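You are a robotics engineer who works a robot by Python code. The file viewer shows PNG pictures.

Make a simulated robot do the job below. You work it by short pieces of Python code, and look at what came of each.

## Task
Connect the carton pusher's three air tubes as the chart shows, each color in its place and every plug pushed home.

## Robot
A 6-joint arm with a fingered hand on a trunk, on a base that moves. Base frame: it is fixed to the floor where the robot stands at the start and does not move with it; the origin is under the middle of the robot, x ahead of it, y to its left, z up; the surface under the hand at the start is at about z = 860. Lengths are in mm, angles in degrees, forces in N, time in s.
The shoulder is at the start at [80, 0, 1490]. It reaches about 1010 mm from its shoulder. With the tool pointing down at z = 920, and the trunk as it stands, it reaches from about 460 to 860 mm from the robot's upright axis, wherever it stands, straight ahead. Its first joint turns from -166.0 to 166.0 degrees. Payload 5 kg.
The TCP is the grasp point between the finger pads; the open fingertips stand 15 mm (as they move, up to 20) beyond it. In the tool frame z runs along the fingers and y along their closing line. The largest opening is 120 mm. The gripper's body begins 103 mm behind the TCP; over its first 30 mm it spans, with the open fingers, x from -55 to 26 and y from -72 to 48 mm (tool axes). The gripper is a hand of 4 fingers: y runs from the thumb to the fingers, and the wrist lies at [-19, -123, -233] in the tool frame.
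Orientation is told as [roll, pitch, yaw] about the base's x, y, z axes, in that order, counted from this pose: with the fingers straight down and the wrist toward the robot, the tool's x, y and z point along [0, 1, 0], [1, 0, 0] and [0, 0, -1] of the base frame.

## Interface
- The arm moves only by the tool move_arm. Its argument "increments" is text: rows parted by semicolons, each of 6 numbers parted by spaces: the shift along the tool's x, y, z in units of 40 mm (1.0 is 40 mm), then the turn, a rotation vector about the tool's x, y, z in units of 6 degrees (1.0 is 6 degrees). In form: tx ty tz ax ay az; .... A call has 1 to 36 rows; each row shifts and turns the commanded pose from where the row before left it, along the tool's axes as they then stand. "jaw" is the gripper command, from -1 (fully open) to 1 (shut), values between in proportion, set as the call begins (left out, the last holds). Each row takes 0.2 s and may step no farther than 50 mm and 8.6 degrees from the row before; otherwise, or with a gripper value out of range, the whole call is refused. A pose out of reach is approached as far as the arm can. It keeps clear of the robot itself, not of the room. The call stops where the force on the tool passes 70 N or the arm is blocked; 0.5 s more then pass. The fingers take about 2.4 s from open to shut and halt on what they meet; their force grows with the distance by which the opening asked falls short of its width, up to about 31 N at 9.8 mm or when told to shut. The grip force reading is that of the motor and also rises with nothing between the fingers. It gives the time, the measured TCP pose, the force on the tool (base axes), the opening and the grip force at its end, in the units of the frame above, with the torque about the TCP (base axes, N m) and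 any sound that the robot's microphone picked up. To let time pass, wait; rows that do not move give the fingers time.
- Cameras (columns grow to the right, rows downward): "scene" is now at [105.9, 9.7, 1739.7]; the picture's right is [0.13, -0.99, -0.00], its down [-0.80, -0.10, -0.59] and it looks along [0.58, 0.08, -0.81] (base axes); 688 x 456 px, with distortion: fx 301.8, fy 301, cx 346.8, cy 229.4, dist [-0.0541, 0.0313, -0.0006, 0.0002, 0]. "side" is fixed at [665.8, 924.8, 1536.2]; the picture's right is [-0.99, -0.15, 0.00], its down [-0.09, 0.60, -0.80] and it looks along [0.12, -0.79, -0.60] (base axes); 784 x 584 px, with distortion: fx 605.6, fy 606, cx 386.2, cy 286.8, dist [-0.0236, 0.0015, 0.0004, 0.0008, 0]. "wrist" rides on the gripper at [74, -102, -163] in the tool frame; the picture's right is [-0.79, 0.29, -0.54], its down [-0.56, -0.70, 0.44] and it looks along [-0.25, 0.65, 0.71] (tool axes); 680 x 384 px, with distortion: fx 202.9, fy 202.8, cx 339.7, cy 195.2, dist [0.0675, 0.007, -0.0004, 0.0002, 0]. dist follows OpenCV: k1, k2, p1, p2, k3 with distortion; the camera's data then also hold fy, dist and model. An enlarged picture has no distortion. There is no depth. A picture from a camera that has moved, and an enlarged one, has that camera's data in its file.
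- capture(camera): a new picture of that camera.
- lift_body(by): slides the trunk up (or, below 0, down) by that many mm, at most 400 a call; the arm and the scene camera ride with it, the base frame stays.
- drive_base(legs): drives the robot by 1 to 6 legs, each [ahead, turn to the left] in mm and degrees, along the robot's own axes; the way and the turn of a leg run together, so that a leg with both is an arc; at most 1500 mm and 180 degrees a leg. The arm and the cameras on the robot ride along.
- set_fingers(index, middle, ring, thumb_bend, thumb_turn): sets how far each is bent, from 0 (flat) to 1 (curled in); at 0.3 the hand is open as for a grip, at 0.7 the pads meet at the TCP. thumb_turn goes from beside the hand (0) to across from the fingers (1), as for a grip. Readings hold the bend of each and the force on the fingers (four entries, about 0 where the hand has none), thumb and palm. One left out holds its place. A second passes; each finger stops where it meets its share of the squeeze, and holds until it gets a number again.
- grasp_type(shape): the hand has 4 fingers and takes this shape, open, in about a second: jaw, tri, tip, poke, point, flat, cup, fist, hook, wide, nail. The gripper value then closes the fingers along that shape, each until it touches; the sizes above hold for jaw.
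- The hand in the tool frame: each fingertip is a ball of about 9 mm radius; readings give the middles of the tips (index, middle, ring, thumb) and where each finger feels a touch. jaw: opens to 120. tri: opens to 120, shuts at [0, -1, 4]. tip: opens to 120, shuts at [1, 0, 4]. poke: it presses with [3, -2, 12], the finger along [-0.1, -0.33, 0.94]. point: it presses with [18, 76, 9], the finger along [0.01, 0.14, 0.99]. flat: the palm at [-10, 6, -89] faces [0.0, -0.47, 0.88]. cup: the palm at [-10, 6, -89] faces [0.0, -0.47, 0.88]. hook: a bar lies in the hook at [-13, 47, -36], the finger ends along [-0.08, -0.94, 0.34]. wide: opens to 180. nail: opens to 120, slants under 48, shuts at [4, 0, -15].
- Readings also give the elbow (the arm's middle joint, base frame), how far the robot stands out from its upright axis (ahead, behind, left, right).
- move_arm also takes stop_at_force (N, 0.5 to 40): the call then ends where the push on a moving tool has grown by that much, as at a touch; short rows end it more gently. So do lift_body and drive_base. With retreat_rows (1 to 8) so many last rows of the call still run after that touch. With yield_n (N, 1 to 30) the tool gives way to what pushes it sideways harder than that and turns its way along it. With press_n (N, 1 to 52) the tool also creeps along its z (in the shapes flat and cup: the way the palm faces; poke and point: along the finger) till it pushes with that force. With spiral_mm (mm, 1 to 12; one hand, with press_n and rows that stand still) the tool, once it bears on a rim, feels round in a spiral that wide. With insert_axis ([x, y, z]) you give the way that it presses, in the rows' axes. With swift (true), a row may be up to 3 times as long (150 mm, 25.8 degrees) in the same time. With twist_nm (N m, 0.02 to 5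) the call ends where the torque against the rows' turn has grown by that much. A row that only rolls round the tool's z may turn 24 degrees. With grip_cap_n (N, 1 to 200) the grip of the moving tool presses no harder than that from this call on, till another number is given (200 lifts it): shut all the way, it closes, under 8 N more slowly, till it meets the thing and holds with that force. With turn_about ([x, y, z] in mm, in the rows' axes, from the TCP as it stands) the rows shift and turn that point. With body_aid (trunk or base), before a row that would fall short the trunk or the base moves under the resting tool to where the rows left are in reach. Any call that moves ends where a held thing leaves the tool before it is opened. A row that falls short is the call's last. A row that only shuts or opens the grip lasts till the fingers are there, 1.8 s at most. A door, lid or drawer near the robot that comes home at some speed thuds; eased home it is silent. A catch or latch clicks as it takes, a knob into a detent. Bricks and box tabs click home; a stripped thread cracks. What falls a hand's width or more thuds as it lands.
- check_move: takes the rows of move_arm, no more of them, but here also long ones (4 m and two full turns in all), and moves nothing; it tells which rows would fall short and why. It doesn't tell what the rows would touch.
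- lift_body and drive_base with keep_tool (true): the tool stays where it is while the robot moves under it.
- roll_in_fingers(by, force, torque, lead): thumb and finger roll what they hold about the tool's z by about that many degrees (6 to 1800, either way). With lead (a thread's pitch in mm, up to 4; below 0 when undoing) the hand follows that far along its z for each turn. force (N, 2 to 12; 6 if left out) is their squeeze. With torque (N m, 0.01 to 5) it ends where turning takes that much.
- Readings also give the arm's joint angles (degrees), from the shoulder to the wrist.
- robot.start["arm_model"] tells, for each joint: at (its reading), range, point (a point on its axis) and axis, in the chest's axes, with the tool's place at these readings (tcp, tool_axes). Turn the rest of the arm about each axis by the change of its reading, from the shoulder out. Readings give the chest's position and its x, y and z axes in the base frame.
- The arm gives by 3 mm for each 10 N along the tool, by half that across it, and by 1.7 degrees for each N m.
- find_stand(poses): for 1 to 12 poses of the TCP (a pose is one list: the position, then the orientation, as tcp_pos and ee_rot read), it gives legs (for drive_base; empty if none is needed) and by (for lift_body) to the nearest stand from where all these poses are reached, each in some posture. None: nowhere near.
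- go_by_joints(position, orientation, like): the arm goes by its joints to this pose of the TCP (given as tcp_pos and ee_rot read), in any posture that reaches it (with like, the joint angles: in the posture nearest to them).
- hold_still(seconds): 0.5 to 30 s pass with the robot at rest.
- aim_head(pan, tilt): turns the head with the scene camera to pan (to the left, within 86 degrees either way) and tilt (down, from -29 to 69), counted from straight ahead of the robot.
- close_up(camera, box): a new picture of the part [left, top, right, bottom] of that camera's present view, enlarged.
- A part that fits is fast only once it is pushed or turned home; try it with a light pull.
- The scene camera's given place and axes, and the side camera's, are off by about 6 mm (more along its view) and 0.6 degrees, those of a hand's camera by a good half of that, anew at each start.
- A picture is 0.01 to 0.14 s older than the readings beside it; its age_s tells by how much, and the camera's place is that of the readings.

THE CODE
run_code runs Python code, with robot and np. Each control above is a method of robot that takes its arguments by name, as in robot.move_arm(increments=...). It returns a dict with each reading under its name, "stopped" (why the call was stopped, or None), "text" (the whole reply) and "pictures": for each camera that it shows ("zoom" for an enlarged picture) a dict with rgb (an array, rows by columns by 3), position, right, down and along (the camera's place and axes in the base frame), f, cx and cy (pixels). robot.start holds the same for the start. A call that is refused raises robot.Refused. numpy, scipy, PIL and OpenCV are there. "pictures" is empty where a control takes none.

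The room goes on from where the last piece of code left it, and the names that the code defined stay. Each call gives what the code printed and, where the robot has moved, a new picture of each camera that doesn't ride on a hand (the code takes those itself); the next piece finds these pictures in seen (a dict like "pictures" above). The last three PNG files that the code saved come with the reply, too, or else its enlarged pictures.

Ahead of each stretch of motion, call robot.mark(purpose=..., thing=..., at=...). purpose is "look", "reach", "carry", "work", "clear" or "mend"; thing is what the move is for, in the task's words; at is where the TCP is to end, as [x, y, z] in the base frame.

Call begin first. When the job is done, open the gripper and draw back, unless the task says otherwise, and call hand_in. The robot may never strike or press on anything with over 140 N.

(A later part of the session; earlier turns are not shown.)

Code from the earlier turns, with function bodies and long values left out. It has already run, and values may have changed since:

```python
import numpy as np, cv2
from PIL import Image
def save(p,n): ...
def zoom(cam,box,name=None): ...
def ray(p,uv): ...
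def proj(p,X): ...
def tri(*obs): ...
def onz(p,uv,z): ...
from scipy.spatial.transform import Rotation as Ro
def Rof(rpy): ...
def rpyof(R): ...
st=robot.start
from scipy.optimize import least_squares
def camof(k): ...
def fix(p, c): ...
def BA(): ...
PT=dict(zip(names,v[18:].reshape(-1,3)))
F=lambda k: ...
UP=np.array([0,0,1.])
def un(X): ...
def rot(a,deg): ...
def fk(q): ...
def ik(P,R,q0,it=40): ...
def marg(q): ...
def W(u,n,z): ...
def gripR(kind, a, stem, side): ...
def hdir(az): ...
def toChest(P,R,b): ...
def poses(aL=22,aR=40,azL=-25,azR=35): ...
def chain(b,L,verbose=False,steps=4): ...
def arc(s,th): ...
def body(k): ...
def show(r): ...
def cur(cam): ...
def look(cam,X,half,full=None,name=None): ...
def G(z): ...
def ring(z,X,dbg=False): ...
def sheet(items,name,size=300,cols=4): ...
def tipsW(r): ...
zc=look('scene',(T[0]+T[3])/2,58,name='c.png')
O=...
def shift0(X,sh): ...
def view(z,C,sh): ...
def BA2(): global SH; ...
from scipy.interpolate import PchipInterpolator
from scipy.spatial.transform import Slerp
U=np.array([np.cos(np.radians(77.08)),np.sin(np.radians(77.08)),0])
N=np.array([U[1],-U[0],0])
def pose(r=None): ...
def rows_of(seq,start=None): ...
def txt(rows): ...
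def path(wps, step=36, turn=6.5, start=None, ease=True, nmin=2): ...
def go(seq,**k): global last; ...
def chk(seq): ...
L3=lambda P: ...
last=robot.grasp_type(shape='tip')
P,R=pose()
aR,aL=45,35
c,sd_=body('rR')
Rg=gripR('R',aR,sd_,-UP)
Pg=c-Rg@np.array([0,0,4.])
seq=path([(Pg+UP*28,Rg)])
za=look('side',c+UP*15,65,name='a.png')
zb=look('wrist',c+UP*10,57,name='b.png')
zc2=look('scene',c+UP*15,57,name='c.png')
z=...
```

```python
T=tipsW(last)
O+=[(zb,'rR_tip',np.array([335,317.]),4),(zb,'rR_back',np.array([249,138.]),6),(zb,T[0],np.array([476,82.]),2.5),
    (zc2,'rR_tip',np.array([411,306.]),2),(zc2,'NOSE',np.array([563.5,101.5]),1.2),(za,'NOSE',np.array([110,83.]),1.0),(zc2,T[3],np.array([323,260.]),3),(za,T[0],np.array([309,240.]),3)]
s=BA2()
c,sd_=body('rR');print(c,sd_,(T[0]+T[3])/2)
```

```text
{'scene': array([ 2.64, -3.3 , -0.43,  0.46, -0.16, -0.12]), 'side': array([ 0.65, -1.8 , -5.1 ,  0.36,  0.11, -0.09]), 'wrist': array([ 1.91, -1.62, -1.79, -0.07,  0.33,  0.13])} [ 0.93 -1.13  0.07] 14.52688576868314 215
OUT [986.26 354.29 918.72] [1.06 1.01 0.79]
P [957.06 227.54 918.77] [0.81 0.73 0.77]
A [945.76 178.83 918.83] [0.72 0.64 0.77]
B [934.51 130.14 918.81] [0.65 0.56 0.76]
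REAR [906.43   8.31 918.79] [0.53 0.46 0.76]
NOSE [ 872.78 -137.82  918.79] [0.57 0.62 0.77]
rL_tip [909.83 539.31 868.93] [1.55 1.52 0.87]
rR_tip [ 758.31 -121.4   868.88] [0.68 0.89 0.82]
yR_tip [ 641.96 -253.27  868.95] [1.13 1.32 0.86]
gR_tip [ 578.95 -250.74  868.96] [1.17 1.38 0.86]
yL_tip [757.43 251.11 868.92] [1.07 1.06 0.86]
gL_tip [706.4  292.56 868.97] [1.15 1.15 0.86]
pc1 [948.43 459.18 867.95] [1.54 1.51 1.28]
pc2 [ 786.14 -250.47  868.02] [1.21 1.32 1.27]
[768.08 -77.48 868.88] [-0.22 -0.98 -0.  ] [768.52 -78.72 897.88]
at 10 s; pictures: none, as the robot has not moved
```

```python
TM=np.array([0,-0.3,3.8])
Rg=gripR('R',aR,sd_,-UP);Pg=c-Rg@TM
P,R=pose()
seq=[(Pg+UP*h,Rg) for h in(22,15,9,5.5,4,3,2,1,0,-1,-2,-3)]
go(seq,stop_at_force=2.5)
print([t for t in tipsW(last)])
zb=look('wrist',c,57,name='b.png');zc2=look('scene',c,57,name='c.png')
```

```text
err [1.74 0.72 4.53] [-0.02 -0.1   0.44]
stopped stopped in row 11: the force on the tool changed by as much as was asked; the commanded pose now lies on the row's line, as far along as the tool got | time 12.8 | tcp_pos [770.7, -74.2, 873.1] | ee_rot [-45.0, -0.1, -12.1] | contact_force [0.9, -0.1, 0.8] | wrist_torque [0.01, 0.06, 0.0] | finger_gap 40.7 | grip_force 0.1 | bend [0.56, 0.93, 0.95, 0.56, 1.0] | finger forces [0.0, 0.0, 0.0, 0.0, 0.8, 0.0] | fingertips [[0.3, 28.4, 5.4], [-10.5, -4.1, -56.3], [-32.7, -8.3, -64.8], [-0.5, -29.8, 2.8]] | joint angles [27.1, 1.1, 0.0, 90.1, -50.1, -63.5, 9.3] | 
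['touch: [-, -, -, [4.1, -35.1, 14.9]]', "joints allow a turn about the tool's z of: [90.0, -150.0]", "stopped in row 11: the force on the tool changed by as much as was asked; the commanded pose now lies on the row's line, as far along as the tool got"]
[array([797.72, -83.68, 869.12]), array([773.4 , -41.66, 920.33]), array([767.22, -50.24, 942.03]), array([741.08, -70.24, 871.42])]
at 13 s; pictures: scene, side, b.png, c.png
```

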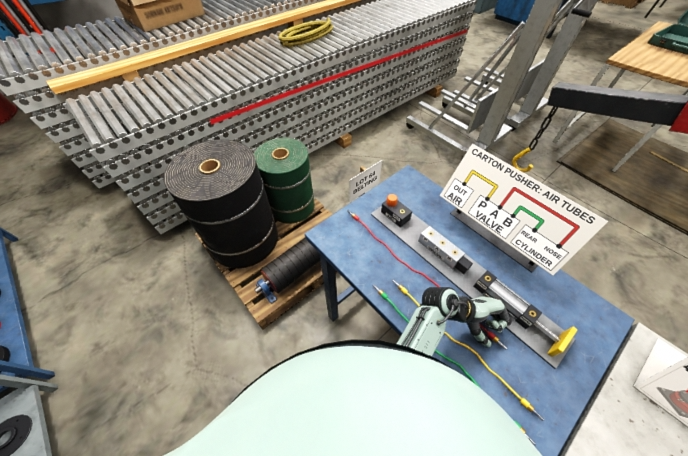

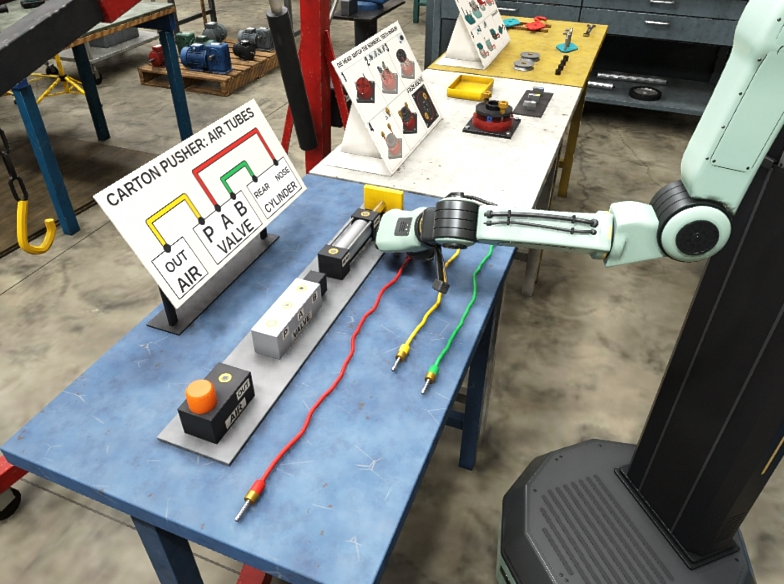

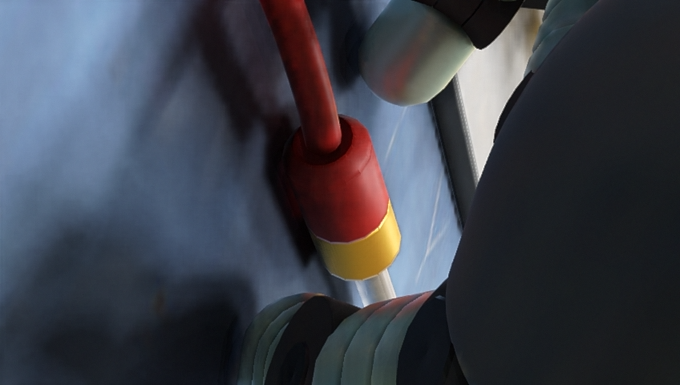

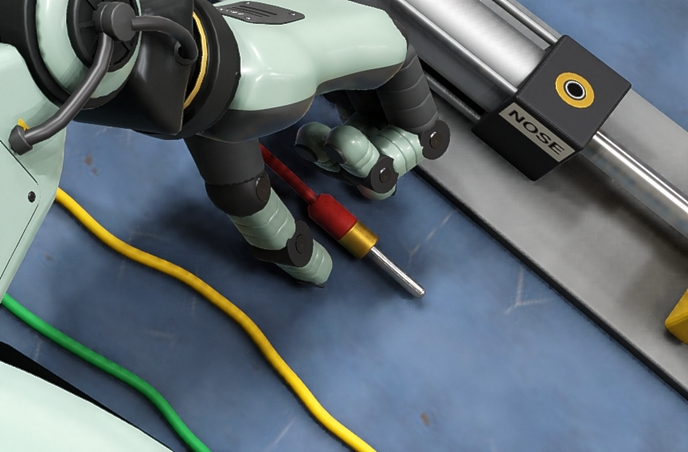

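```python
def raw(rows,**k):
    global last
    last=robot.move_arm(increments=txt(rows),**k);show(last)
    extra=[l for l in last['text'].split('\n') if l.split(':')[0] not in st]
    if extra: print(extra)
    return last
P,R=pose();dn=[float(x) for x in (R.T@-UP)]
raw([np.zeros(6)]*6,jaw=1,press_n=2,insert_axis=dn)
print([t for t in tipsW(last)])
zb=look('wrist',c,57,name='b.png');zc2=look('scene',c,57,name='c.png')
```

```text
stopped None | time 14.9 | tcp_pos [770.6, -73.7, 875.5] | ee_rot [-45.0, -0.2, -12.1] | contact_force [0.8, -0.9, 2.3] | wrist_torque [-0.06, -0.06, -0.02] | finger_gap 8.2 | grip_force 30.8 | bend [0.68, 0.97, 0.98, 0.66, 1.0] | finger forces [30.7, 0.0, 0.0, 0.0, 26.8, 0.0] | fingertips [[1.8, 11.3, 5.5], [-10.7, -4.2, -63.1], [-32.9, -7.3, -70.6], [-1.5, -13.4, 1.8]] | joint angles [27.1, 1.1, 0.0, 90.4, -50.1, -63.5, 9.3] | 
['mean force: [0.84, -0.4, 2.88]', 'touch: [[3.0, 6.9, 6.9], -, -, [0.6, -8.2, 4.7]]', "joints allow a turn about the tool's z of: [90.0, -150.0]"]
[array([781.12, -78.63, 870.38]), array([774.08, -36.55, 927.67]), array([768.8 , -46.05, 948.66]), array([757.01, -73.17, 875.24])]
at 15 s; pictures: scene, side, b.png, c.png
```

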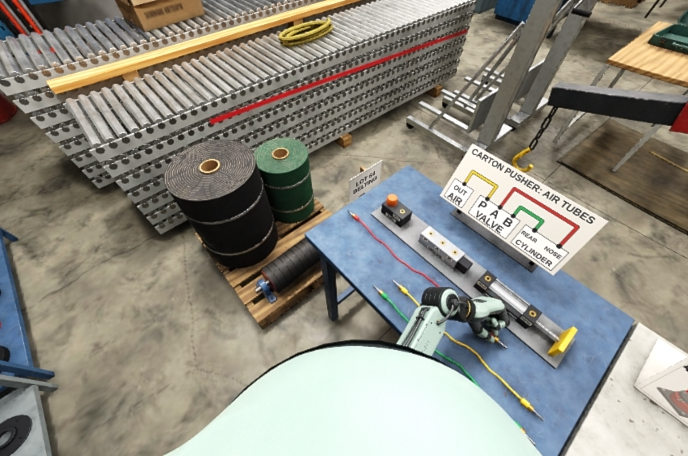

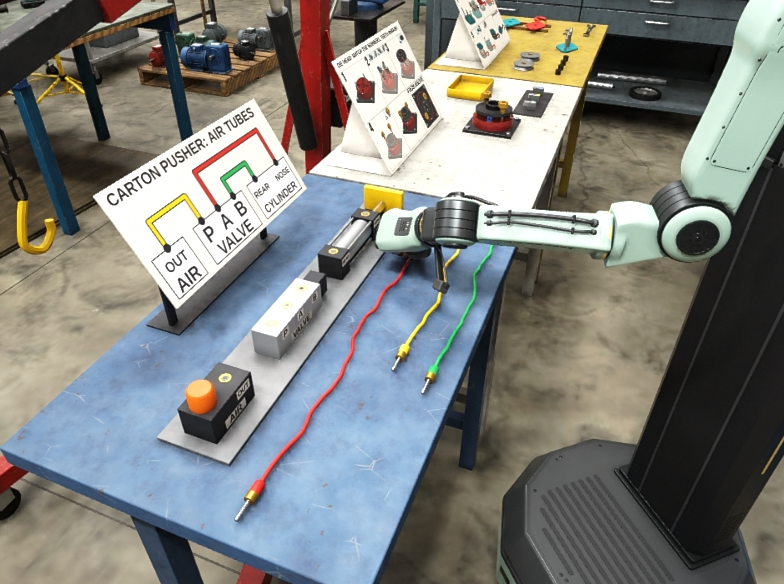

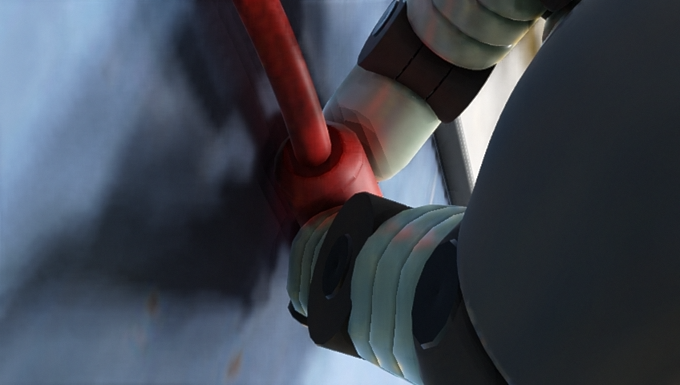

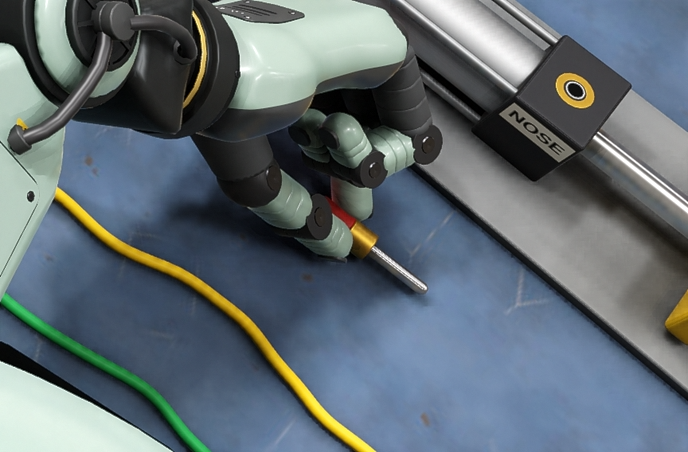

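```python
P,R=pose()
robot.mark(purpose='carry',thing="red tube's right plug to NOSE",at=L3(PT['NOSE']+UP*55))
go([(P+UP*h,R) for h in(3,9,18,30,42,50)])
P,R=pose();cc=P+R@np.array([0,0,5])
zb=look('wrist',cc,57,name='b.png');zc2=look('scene',cc,57,name='c.png');za=look('side',cc,65,name='a.png')
```

```text
err [-1.2  0.1 -0.5] [0.12 0.08 0.  ]
stopped None | time 16.6 | tcp_pos [769.4, -73.6, 925.0] | ee_rot [-44.9, -0.1, -12.1] | contact_force [0.3, 0.9, 0.6] | wrist_torque [0.0, 0.0, 0.0] | finger_gap 7.4 | grip_force 13.8 | bend [0.68, 1.0, 1.0, 0.66, 1.0] | finger forces [11.5, 0.1, 0.1, 0.0, 10.8, 0.1] | fingertips [[1.8, 11.3, 5.5], [-10.9, -2.2, -69.2], [-32.3, -4.7, -77.6], [1.6, -16.8, 3.0]] | joint angles [27.2, 1.0, 0.0, 98.7, -47.2, -69.0, 2.4] | 
['touch: [[4.0, 5.0, 5.9], -, -, [4.1, -8.9, 5.9]]', "joints allow a turn about the tool's z of: [120.0, -120.0]"]
at 17 s; pictures: scene, side, b.png, c.png, a.png
```

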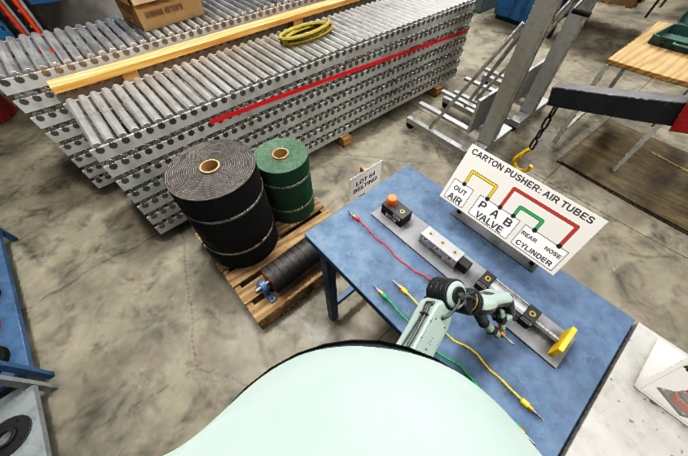

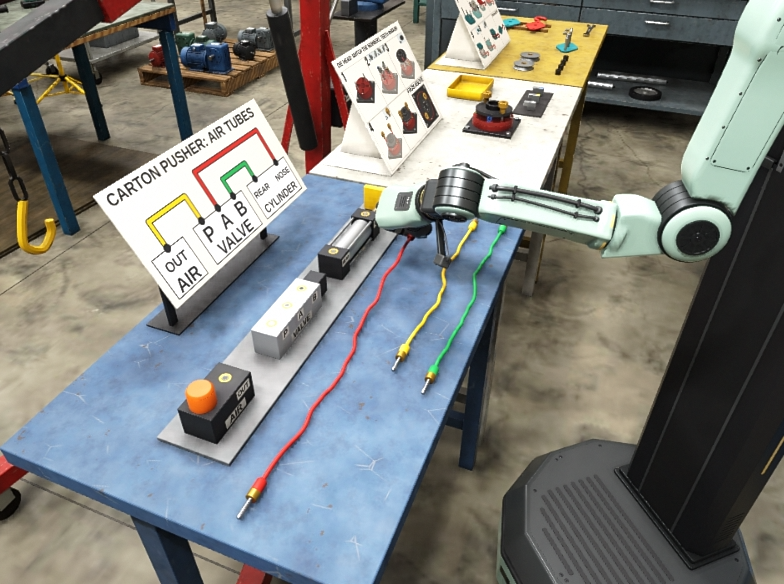

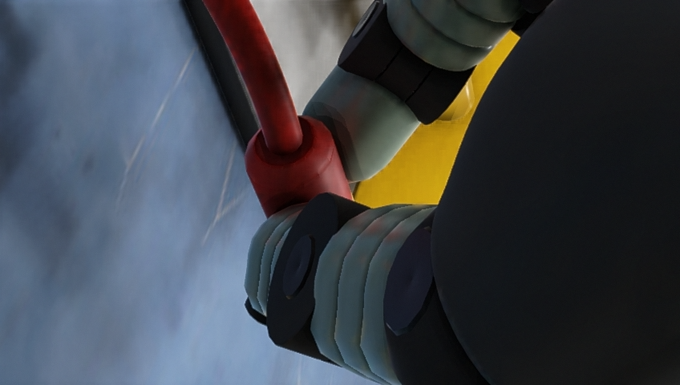

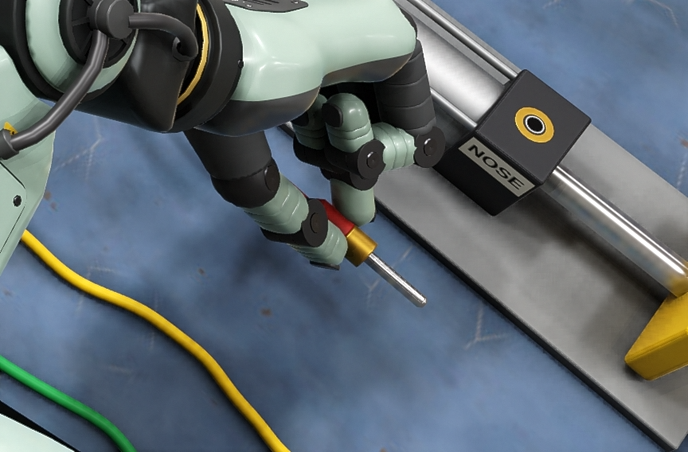

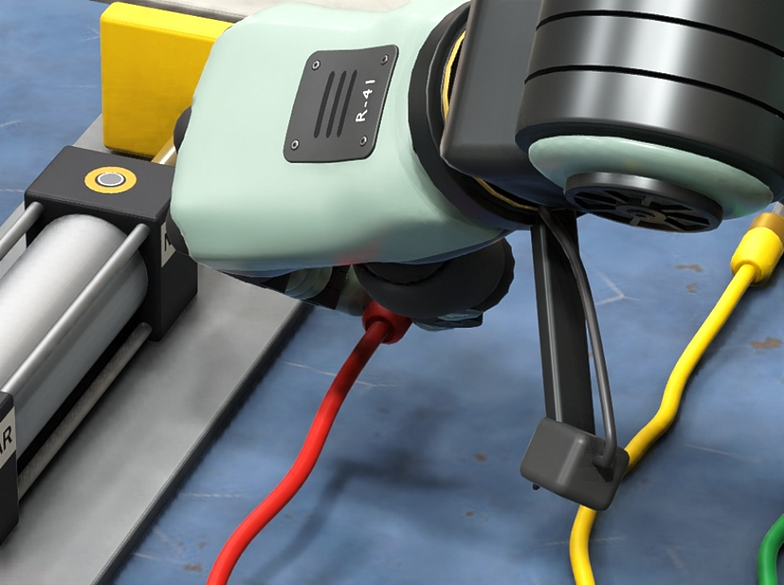

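```python
P,R=pose()
tipW=onz(G(zc2),(424,303),(P+R@np.array([5.5,-2.5,7.5]))[2]);print('tip in tool (level assumed)',R.T@(tipW-P))
held_c=np.array([5.5,-2.5,7.5]);held_s=np.array([-np.cos(np.radians(aR)),0,np.sin(np.radians(aR))])
Ri=gripR('R',aR,-UP,hdir(70))
Pi=PT['NOSE']+UP*(45+15)-Ri@held_c
Rm=Slerp([0,1],Ro.from_matrix([R,Ri]))(0.6).as_matrix()
seq=path([((P+Pi)/2*[1,1,0]+UP*(Pi[2]+8),Rm),(Pi,Ri)]);chk(seq)
print([round((p+r_@(held_c+45*held_s))[2]) for p,r_ in seq])
go(seq)
cc=PT['NOSE']+UP*30
zc2=look('scene',cc,57,name='c.png');za=look('side',cc,65,name='a.png');zb=look('wrist',cc,57,name='b.png')
```

```text
tip in tool (level assumed) [-28.08  -1.21  40.97]
17 every row is in reach
fingertips at the last pose, as now bent (base frame): [[882.0, -150.0, 977.0], [837.0, -195.0, 1022.0], [823.0, -211.0, 1012.0], [859.0, -136.0, 979.0]]
[918, 923, 929, 935, 939, 943, 945, 946, 946, 945, 943, 942, 940, 939, 937, 935, 934]
err [-0.89 -1.81  0.2 ] [ 0.08  0.31 -0.38]
stopped None | time 20.5 | tcp_pos [869.0, -148.7, 980.4] | ee_rot [44.9, 0.3, -33.3] | contact_force [-0.4, 0.8, -1.2] | wrist_torque [-0.05, -0.02, 0.02] | finger_gap 8.4 | grip_force 14.1 | bend [0.68, 1.0, 1.0, 0.66, 1.0] | finger forces [11.6, 0.0, 0.0, 0.1, 11.5, 0.0] | fingertips [[2.8, 9.8, 4.8], [-10.2, -2.8, -69.0], [-32.3, -4.7, -77.6], [0.9, -15.2, 3.0]] | joint angles [68.8, 16.6, 0.0, 83.4, 44.4, -65.5, 2.3] | 
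['touch: [[3.1, 4.7, 6.1], -, -, [3.1, -8.8, 5.7]]', "joints allow a turn about the tool's z of: [140.0, -70.0]"]
at 21 s; pictures: scene, side, c.png, a.png, b.png
```

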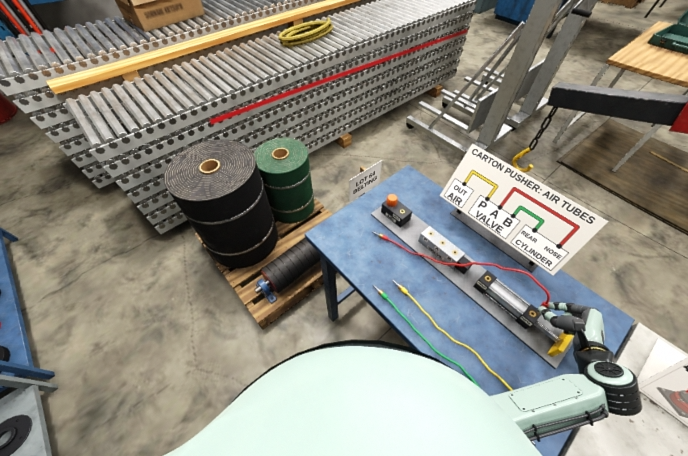

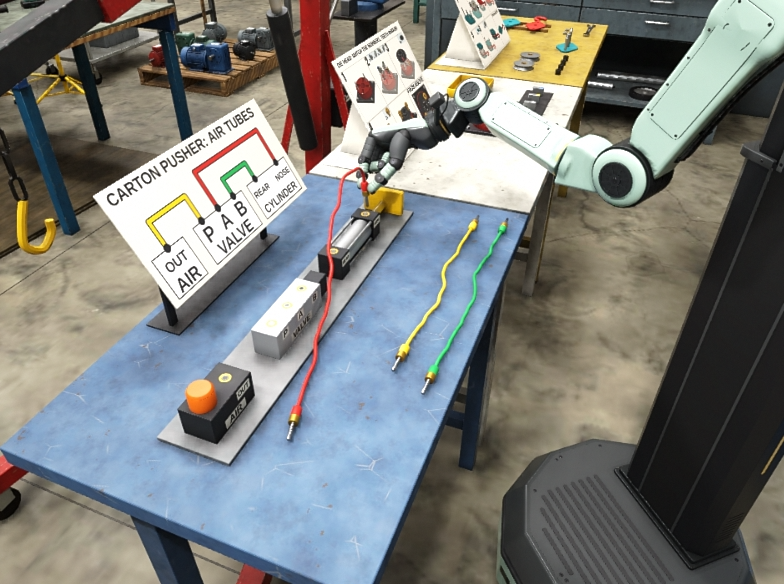

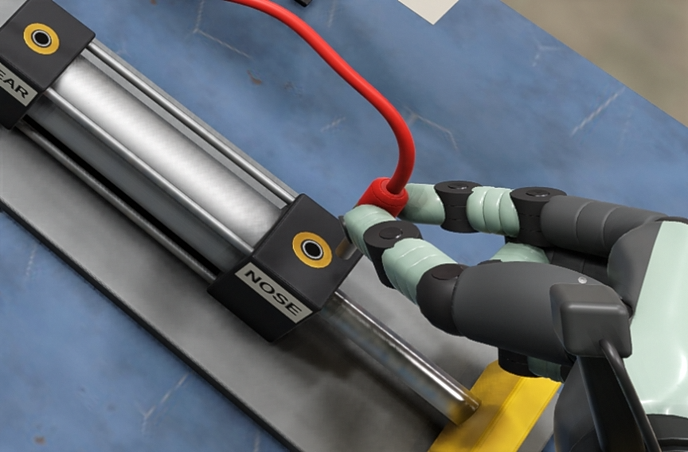

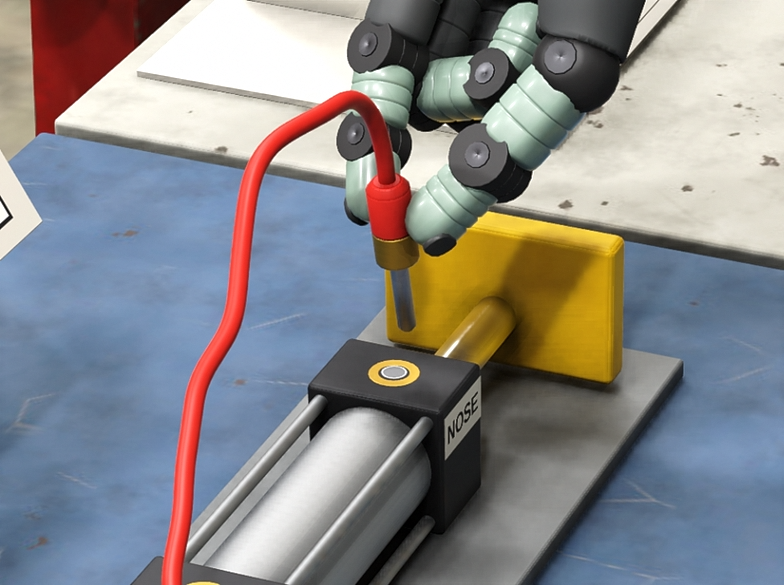

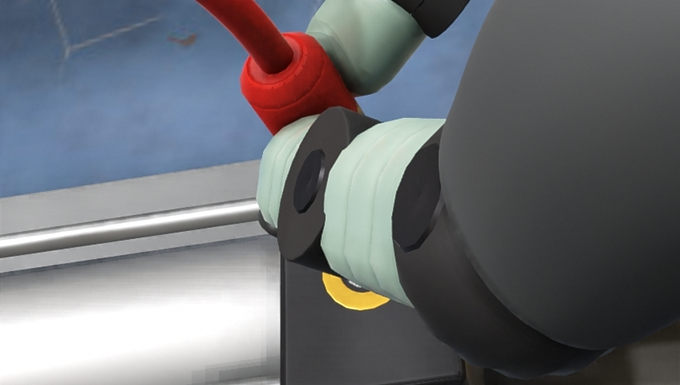

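```python
cc=PT['NOSE']+UP*42
zc2=look('scene',cc,20,name='c.png');za=look('side',cc,36,name='a.png')
print(zc2['f'],za['f'],proj(G(zc2),PT['NOSE']),proj(G(za),PT['NOSE']),ring(zc2,PT['NOSE']))
```

```text
4633.8 6579.7 [228.55 312.22] [395.17 491.45] (array([227.07, 312.9 ]), array([14.26, 20.79]))
at 21 s; pictures: c.png, a.png
```

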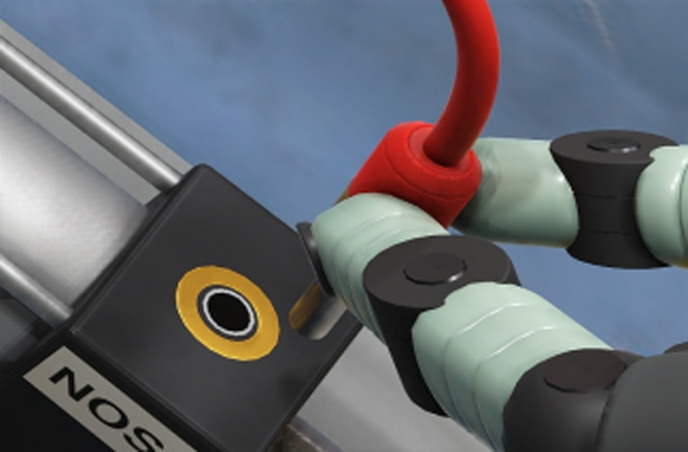

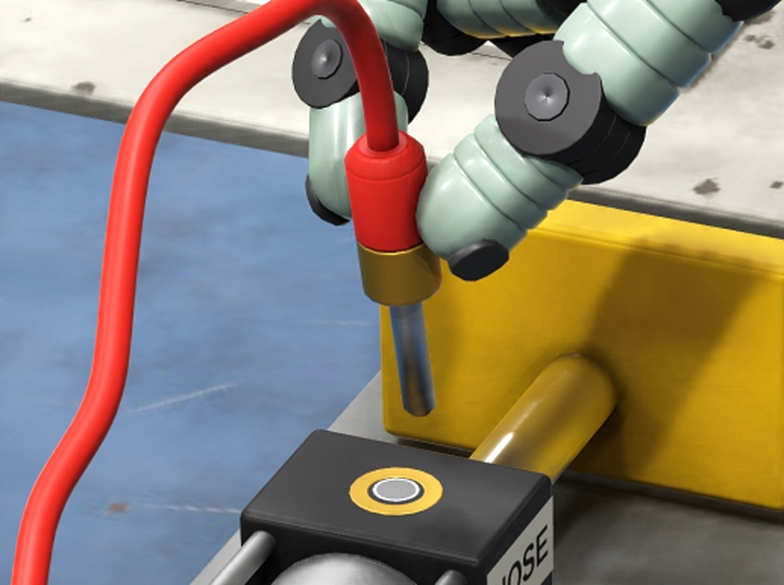

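```python
def anchored(z,X,uv):
    p=G(z);d=np.array(uv)-proj(p,X);p['cx']+=d[0];p['cy']+=d[1];return p
def overlay(p,tip,s,name,extra=[]):
    im=p['rgb'].copy();k=2;im=cv2.resize(im,None,fx=k,fy=k,interpolation=cv2.INTER_CUBIC)
    e1=np.cross(s,[.3,.9,.1]);e1/=np.linalg.norm(e1);e2=np.cross(s,e1)
    for d,r_ in[(0,2),(1.2,3),(30,8),(41,8),(56.5,8),(60,5.5)]:
        pts=np.array([proj(p,tip-d*s+r_*(np.cos(t)*e1+np.sin(t)*e2)) for t in np.linspace(0,2*np.pi,40)])
        cv2.polylines(im,[((pts+.5)*k*8).astype(np.int32)],True,(0,255,255),1,cv2.LINE_AA,3)
    c_=(proj(p,tip-30*s)*k).astype(int);h=380
    im=im[max(0,c_[1]-h):c_[1]+h,max(0,c_[0]-h):c_[0]+h]
    Image.fromarray(im).save(name)
def plugfit(views):
    # views: [(camera, {distance from tip: uv})]
    def res(v):
        s=v[3:]/np.linalg.norm(v[3:]);r=[np.linalg.norm(v[3:])-1]
        for p,d in views:
            for k,uv in d.items(): r+=list((proj(p,v[:3]-k*s)-uv)*((v[:3]-p['position'])@p['along'])/p['f'])
        return r
    P,R=pose();s=least_squares(res,np.r_[P-45*UP,0,0,-1]);v=s.x
    print('fit residuals mm',s.fun[1:].round(1));return v[:3],v[3:]/np.linalg.norm(v[3:])
def report(tip,s,port):
    P,R=pose();d=tip-PT[port];print('tip-port u,n,z',np.array([d@U,d@N,d[2]]),'lean u,n deg',np.degrees([s@U,s@N]),'tool tip',R.T@(tip-P),'tool axis',R.T@s)
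pa=anchored(za,PT['NOSE'],(395.5,491));pc=anchored(zc2,PT['NOSE'],(227,313))
print(tri((pa,(419.5,405)),(pc,(308,324))),tri((pa,(382,143)),(pc,(444,148))))
tip,s_=plugfit([(pa,{0.5:(419.5,405),60:(382,143)}),(pc,{0.5:(308,324),60:(444,148)})]);report(tip,s_,'NOSE')
overlay(pa,tip,s_,'a.png');overlay(pc,tip,s_,'c.png');overlay(G(zb),tip,s_,'b.png')
```

```text
(array([ 869.4 , -145.75,  933.15]), [0.0, 0.0]) (array([ 874.06, -137.27,  991.71]), [0.3, 0.3])
fit residuals mm [-0.   0.  -0.2 -0.3  0.   0.  -0.2  0.2]
tip-port u,n,z [-8.61 -1.5  13.78] lean u,n deg [-9.   -2.49] tool tip [-31.94  -0.97  35.71] tool axis [-0.81  0.02  0.58]
at 21 s; pictures: a.png, c.png, b.png
```

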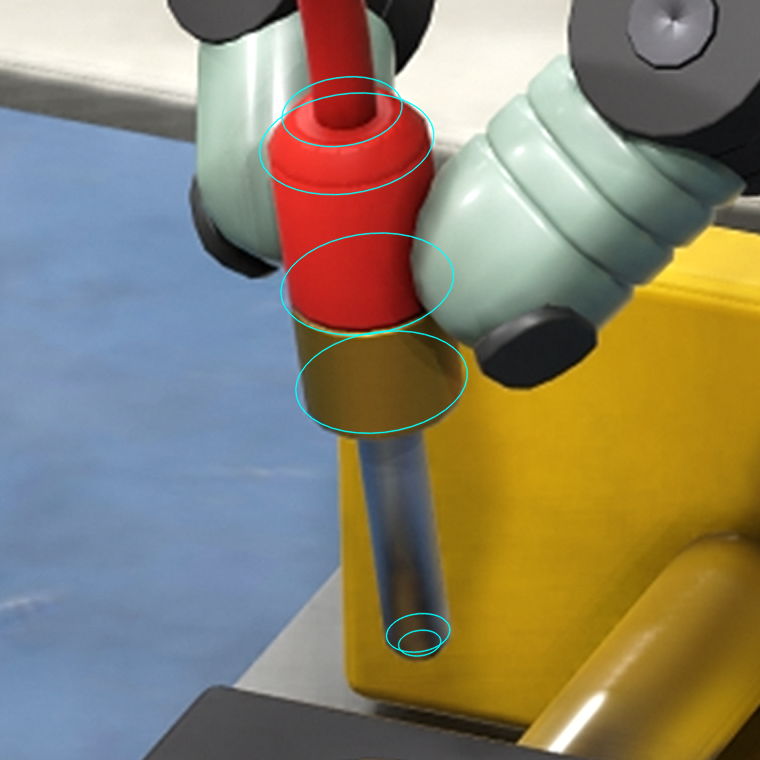

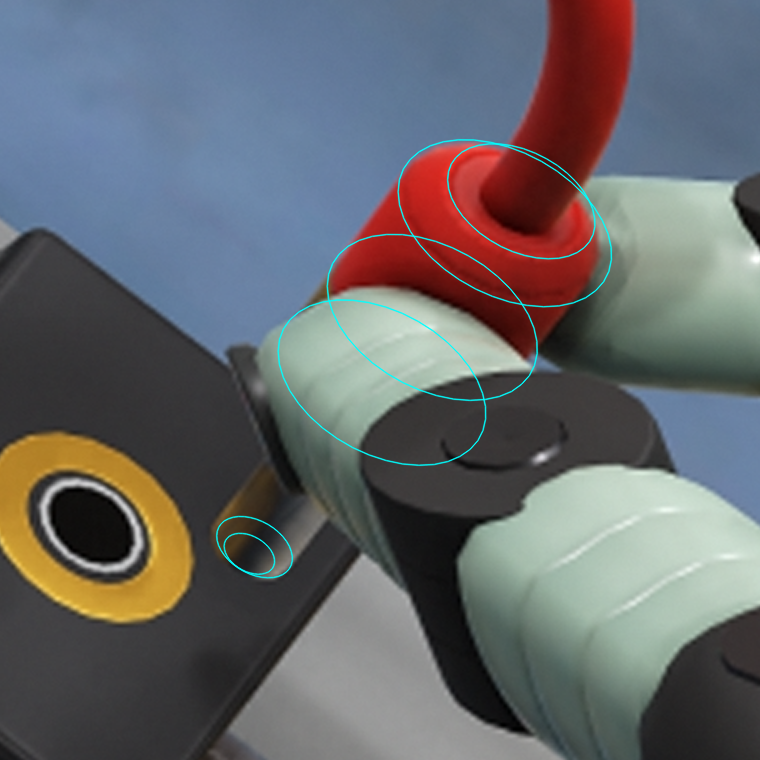

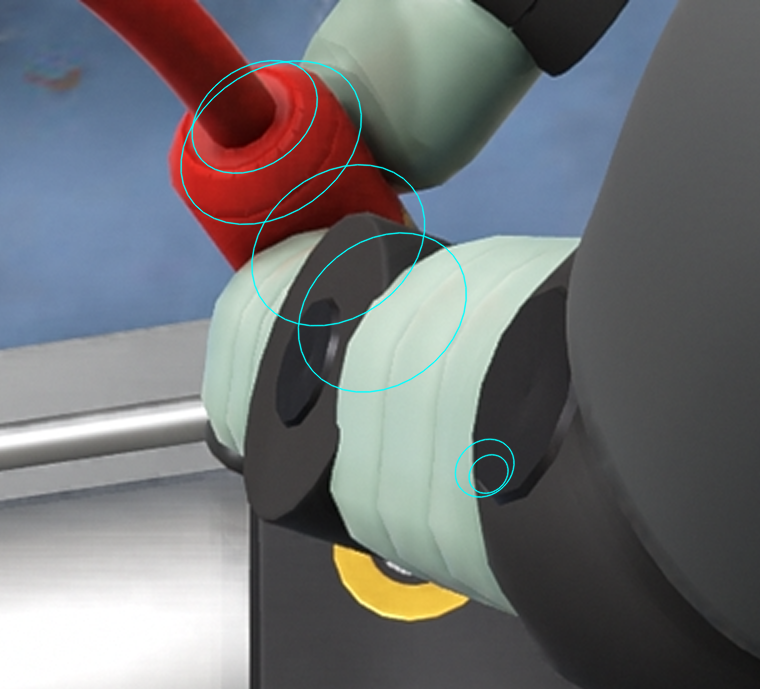

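```python
def align(tip,s,port,h):
    P,R=pose();ax=np.cross(s,-UP);ang=np.degrees(np.arcsin(np.linalg.norm(ax)));Q=rot(ax,ang) if ang>.01 else np.eye(3)
    return PT[port]+UP*h-Q@(tip-P),Q@R
def measure(port,hc=32):
    global za,zc2,zb
    cc=PT[port]+UP*hc
    zc2=look('scene',cc,20,name='c.png');za=look('side',cc,40,name='a.png')
    print('port px side',proj(G(za),PT[port]),'scene',proj(G(zc2),PT[port]))
P2,R2=align(tip,s_,'NOSE',4)
go(path([(P2,R2)],step=5,turn=3,nmin=4))
measure('NOSE')
```

```text
err [ 1.51 -0.53 -0.14] [ 0.02 -0.25  0.28]
stopped None | time 22.2 | tcp_pos [870.2, -148.0, 969.4] | ee_rot [54.4, 0.9, -32.9] | contact_force [-0.1, -0.3, -0.6] | wrist_torque [-0.03, 0.02, 0.03] | finger_gap 8.5 | grip_force 13.8 | bend [0.68, 1.0, 1.0, 0.66, 1.0] | finger forces [11.5, 0.0, 0.0, 0.0, 11.6, 0.1] | fingertips [[2.8, 9.8, 4.8], [-10.2, -2.8, -69.0], [-32.3, -4.7, -77.6], [0.9, -15.2, 3.0]] | joint angles [71.2, 17.6, 0.0, 75.2, 56.2, -63.5, -3.1] | 
['touch: [[3.5, 4.7, 5.5], -, -, [2.8, -9.3, 6.2]]', "joints allow a turn about the tool's z of: [130.0, -50.0]"]
port px side [394.37 426.65] scene [258.34 288.81]
at 22 s; pictures: scene, side, c.png, a.png
```

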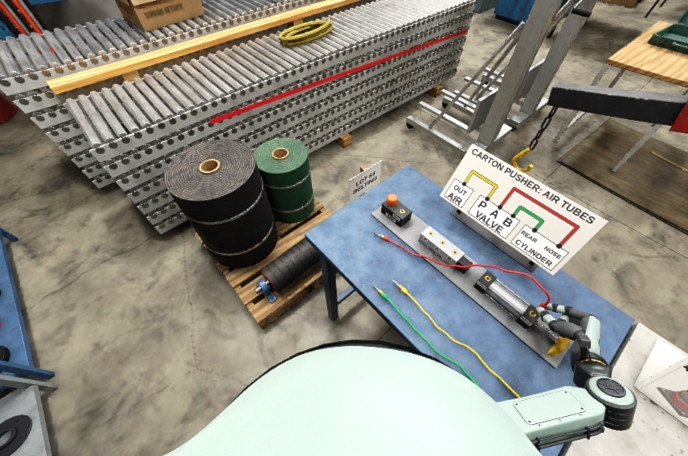

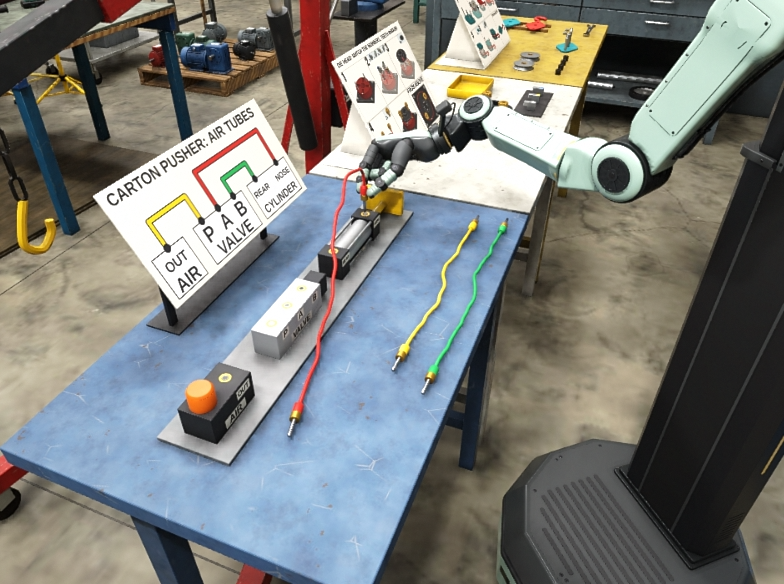

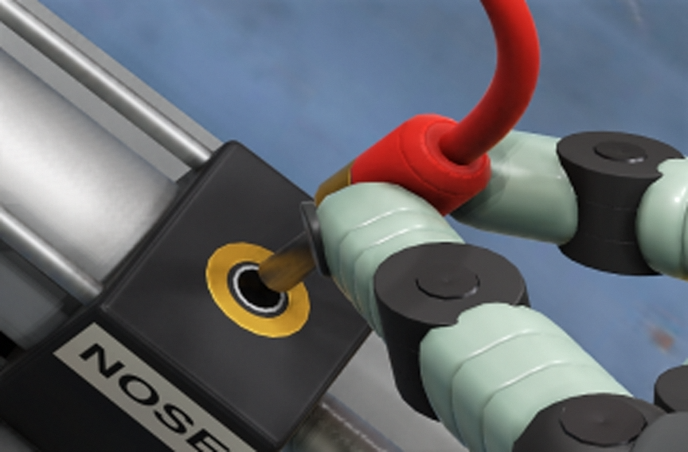

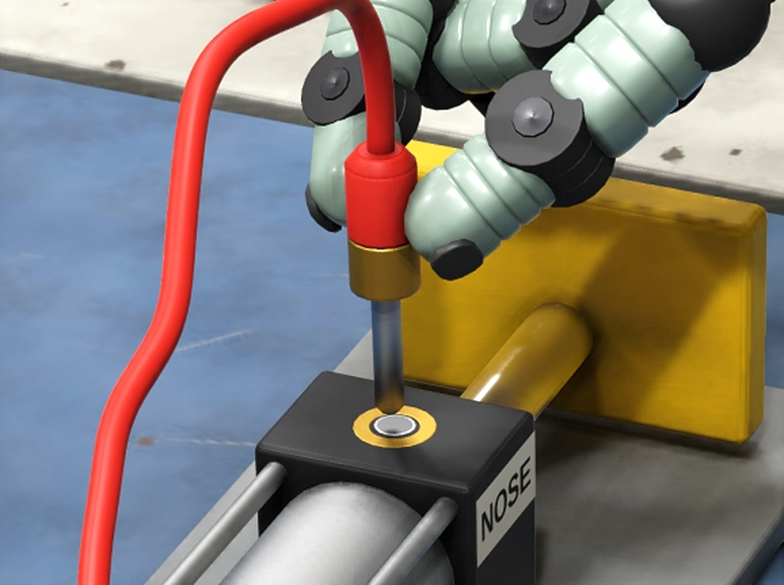

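```python
pa=anchored(za,PT['NOSE'],(395,426.5));pc=anchored(zc2,PT['NOSE'],(258,289.5))
tip,s_=plugfit([(pa,{0.5:(389.5,405),59.5:(381,149)}),(pc,{0.5:(275,275),59.5:(458,146)})]);report(tip,s_,'NOSE')
overlay(pa,tip,s_,'a.png');overlay(pc,tip,s_,'c.png')
```

```text
fit residuals mm [ 0.  -0.1 -0.2 -0.1 -0.1 -0.  -0.1  0.2]
tip-port u,n,z [0.13 1.07 4.66] lean u,n deg [ 0.72 -1.23] tool tip [-31.31  -1.68  35.26] tool axis [-0.81 -0.01  0.59]
at 22 s; pictures: a.png, c.png
```

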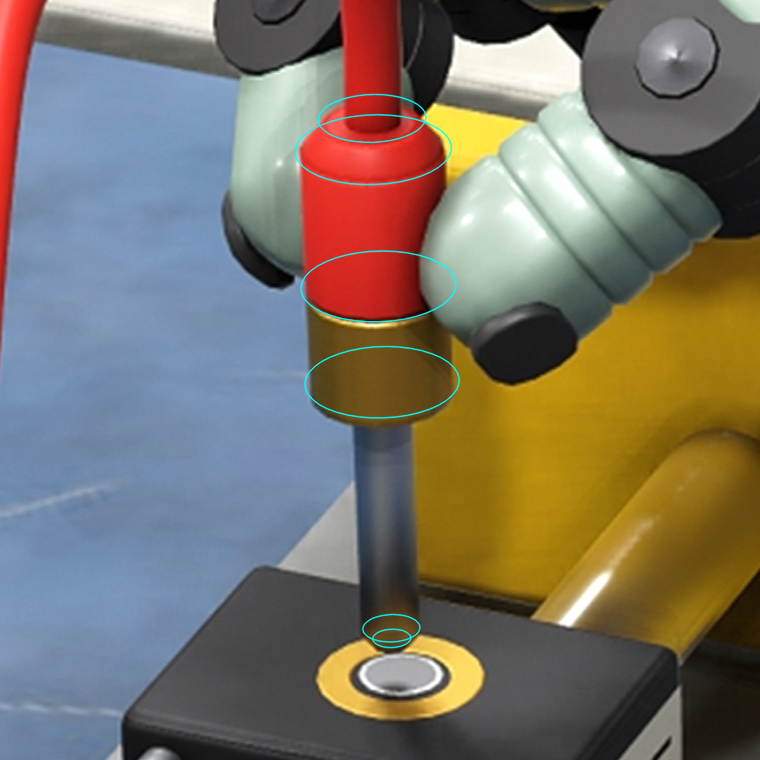

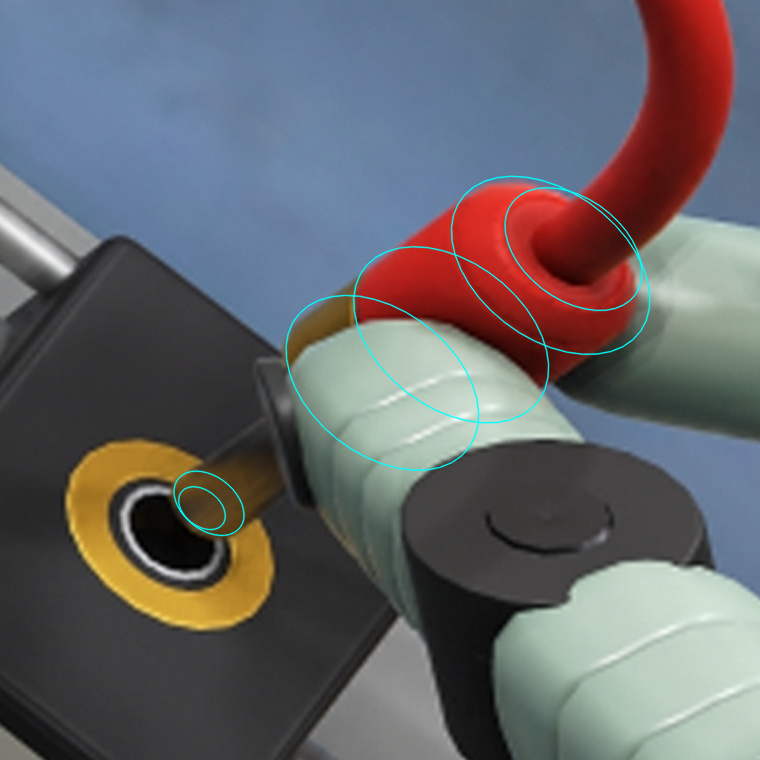

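```python
robot.mark(purpose='work',thing="red tube's plug into NOSE",at=L3(align(tip,s_,'NOSE',-30)[0]))
seq=[align(tip,s_,'NOSE',h) for h in(3,1.5,0,-1.5,-3,-5,-7,-9,-11,-13,-15,-17,-19,-21,-23,-25,-27,-29)]
P0_=align(tip,s_,'NOSE',0)[0]
go(seq,stop_at_force=4);print('depth',P0_[2]-pose()[0][2])
measure('NOSE',22)
```

```text
err [-0.49  0.4  16.57] [-0.12  0.44 -0.1 ]
stopped stopped in row 11: the force on the tool changed by as much as was asked; the commanded pose now lies on the row's line, as far along as the tool got | time 25.1 | tcp_pos [867.8, -146.7, 952.4] | ee_rot [53.8, -0.2, -33.0] | contact_force [-0.8, 0.4, -1.3] | wrist_torque [-0.03, 0.03, -0.01] | finger_gap 7.7 | grip_force 24.8 | bend [0.69, 1.0, 1.0, 0.66, 1.0] | finger forces [19.5, 0.1, 0.0, 0.1, 18.7, 0.0] | fingertips [[3.3, 10.3, 5.3], [-10.2, -2.8, -69.0], [-32.3, -4.7, -77.6], [0.6, -13.5, 3.0]] | joint angles [71.3, 17.0, 0.0, 73.2, 57.6, -61.4, -6.9] | 
['touch: [[3.5, 4.6, 6.2], -, -, [3.0, -8.2, 4.4]]', "joints allow a turn about the tool's z of: [130.0, -50.0]", "stopped in row 11: the force on the tool changed by as much as was asked; the commanded pose now lies on the row's line, as far along as the tool got"]
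depth 12.430130133445914
port px side [394.37 383.59] scene [276.37 273.39]
at 25 s; pictures: scene, side, c.png, a.png
```

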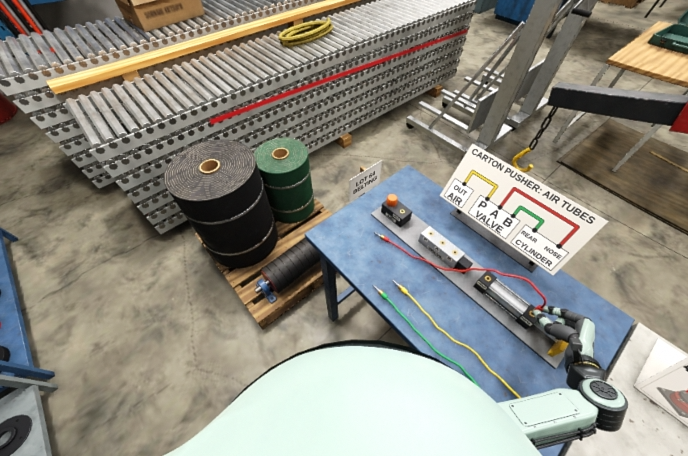

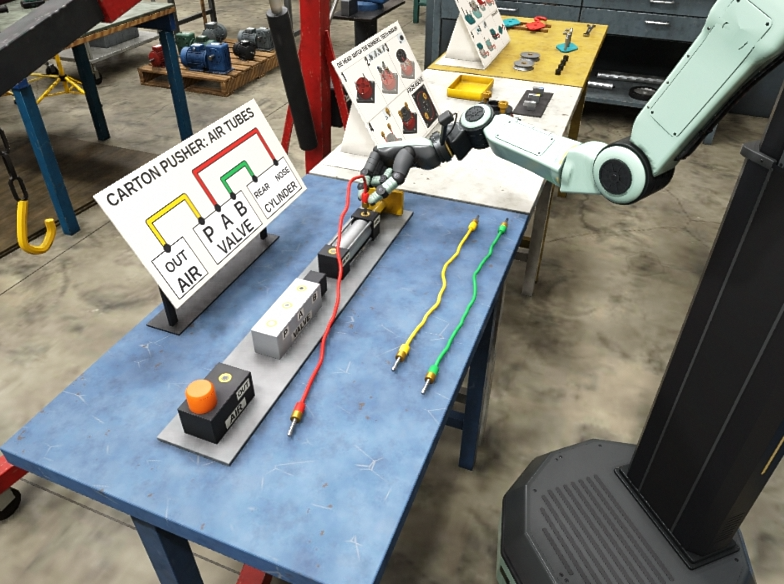

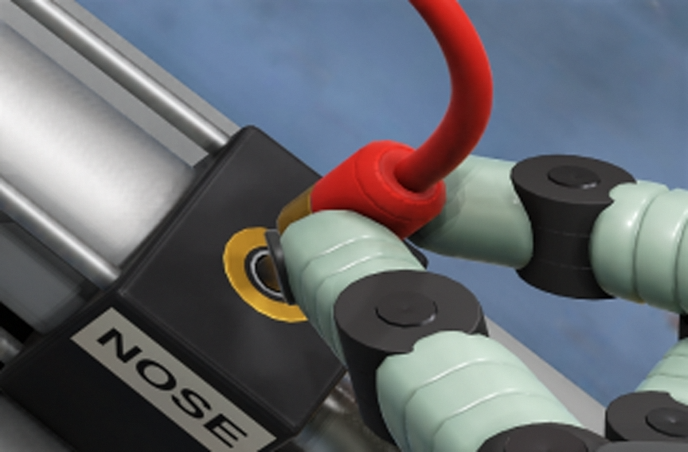

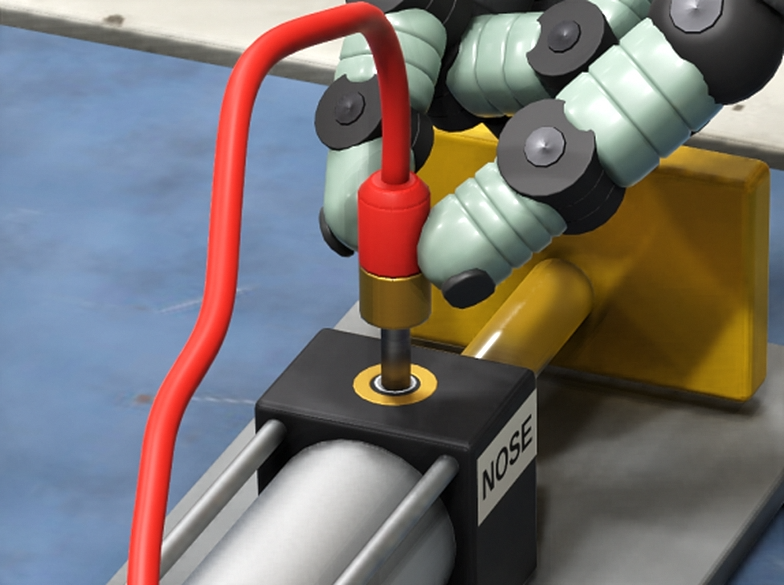

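```python
P,R=pose()
go([(P-UP*h,R) for h in np.arange(1.5,24.1,1.5)],stop_at_force=16);print('depth',P0_[2]-pose()[0][2])
measure('NOSE',18)
```

```text
err [-0.8 -2.3  7. ] [ 0.03 -0.5  -0.1 ]
stopped None | time 28.6 | tcp_pos [867.0, -149.0, 935.4] | ee_rot [54.1, -0.6, -33.1] | contact_force [-4.2, -6.9, 8.3] | wrist_torque [-0.05, 0.03, 0.01] | finger_gap 3.8 | grip_force 4.6 | bend [0.7, 0.95, 0.97, 0.69, 1.0] | finger forces [5.4, 0.0, 1.0, 0.1, 6.7, 0.1] | fingertips [[3.1, 8.6, 5.2], [-11.2, -4.0, -58.7], [-32.6, -8.9, -68.1], [0.1, -9.0, 2.4]] | joint angles [71.6, 17.5, 0.0, 69.2, 59.7, -59.6, -10.7] | 
['touch: [[4.9, 4.0, 8.1], -, [-47.8, 30.5, -53.7], [3.0, -4.3, 8.1]]', "joints allow a turn about the tool's z of: [120.0, -40.0]"]
depth 29.430130133445914
port px side [394.37 368.85] scene [287.09 260.95]
at 29 s; pictures: scene, side, c.png, a.png
```

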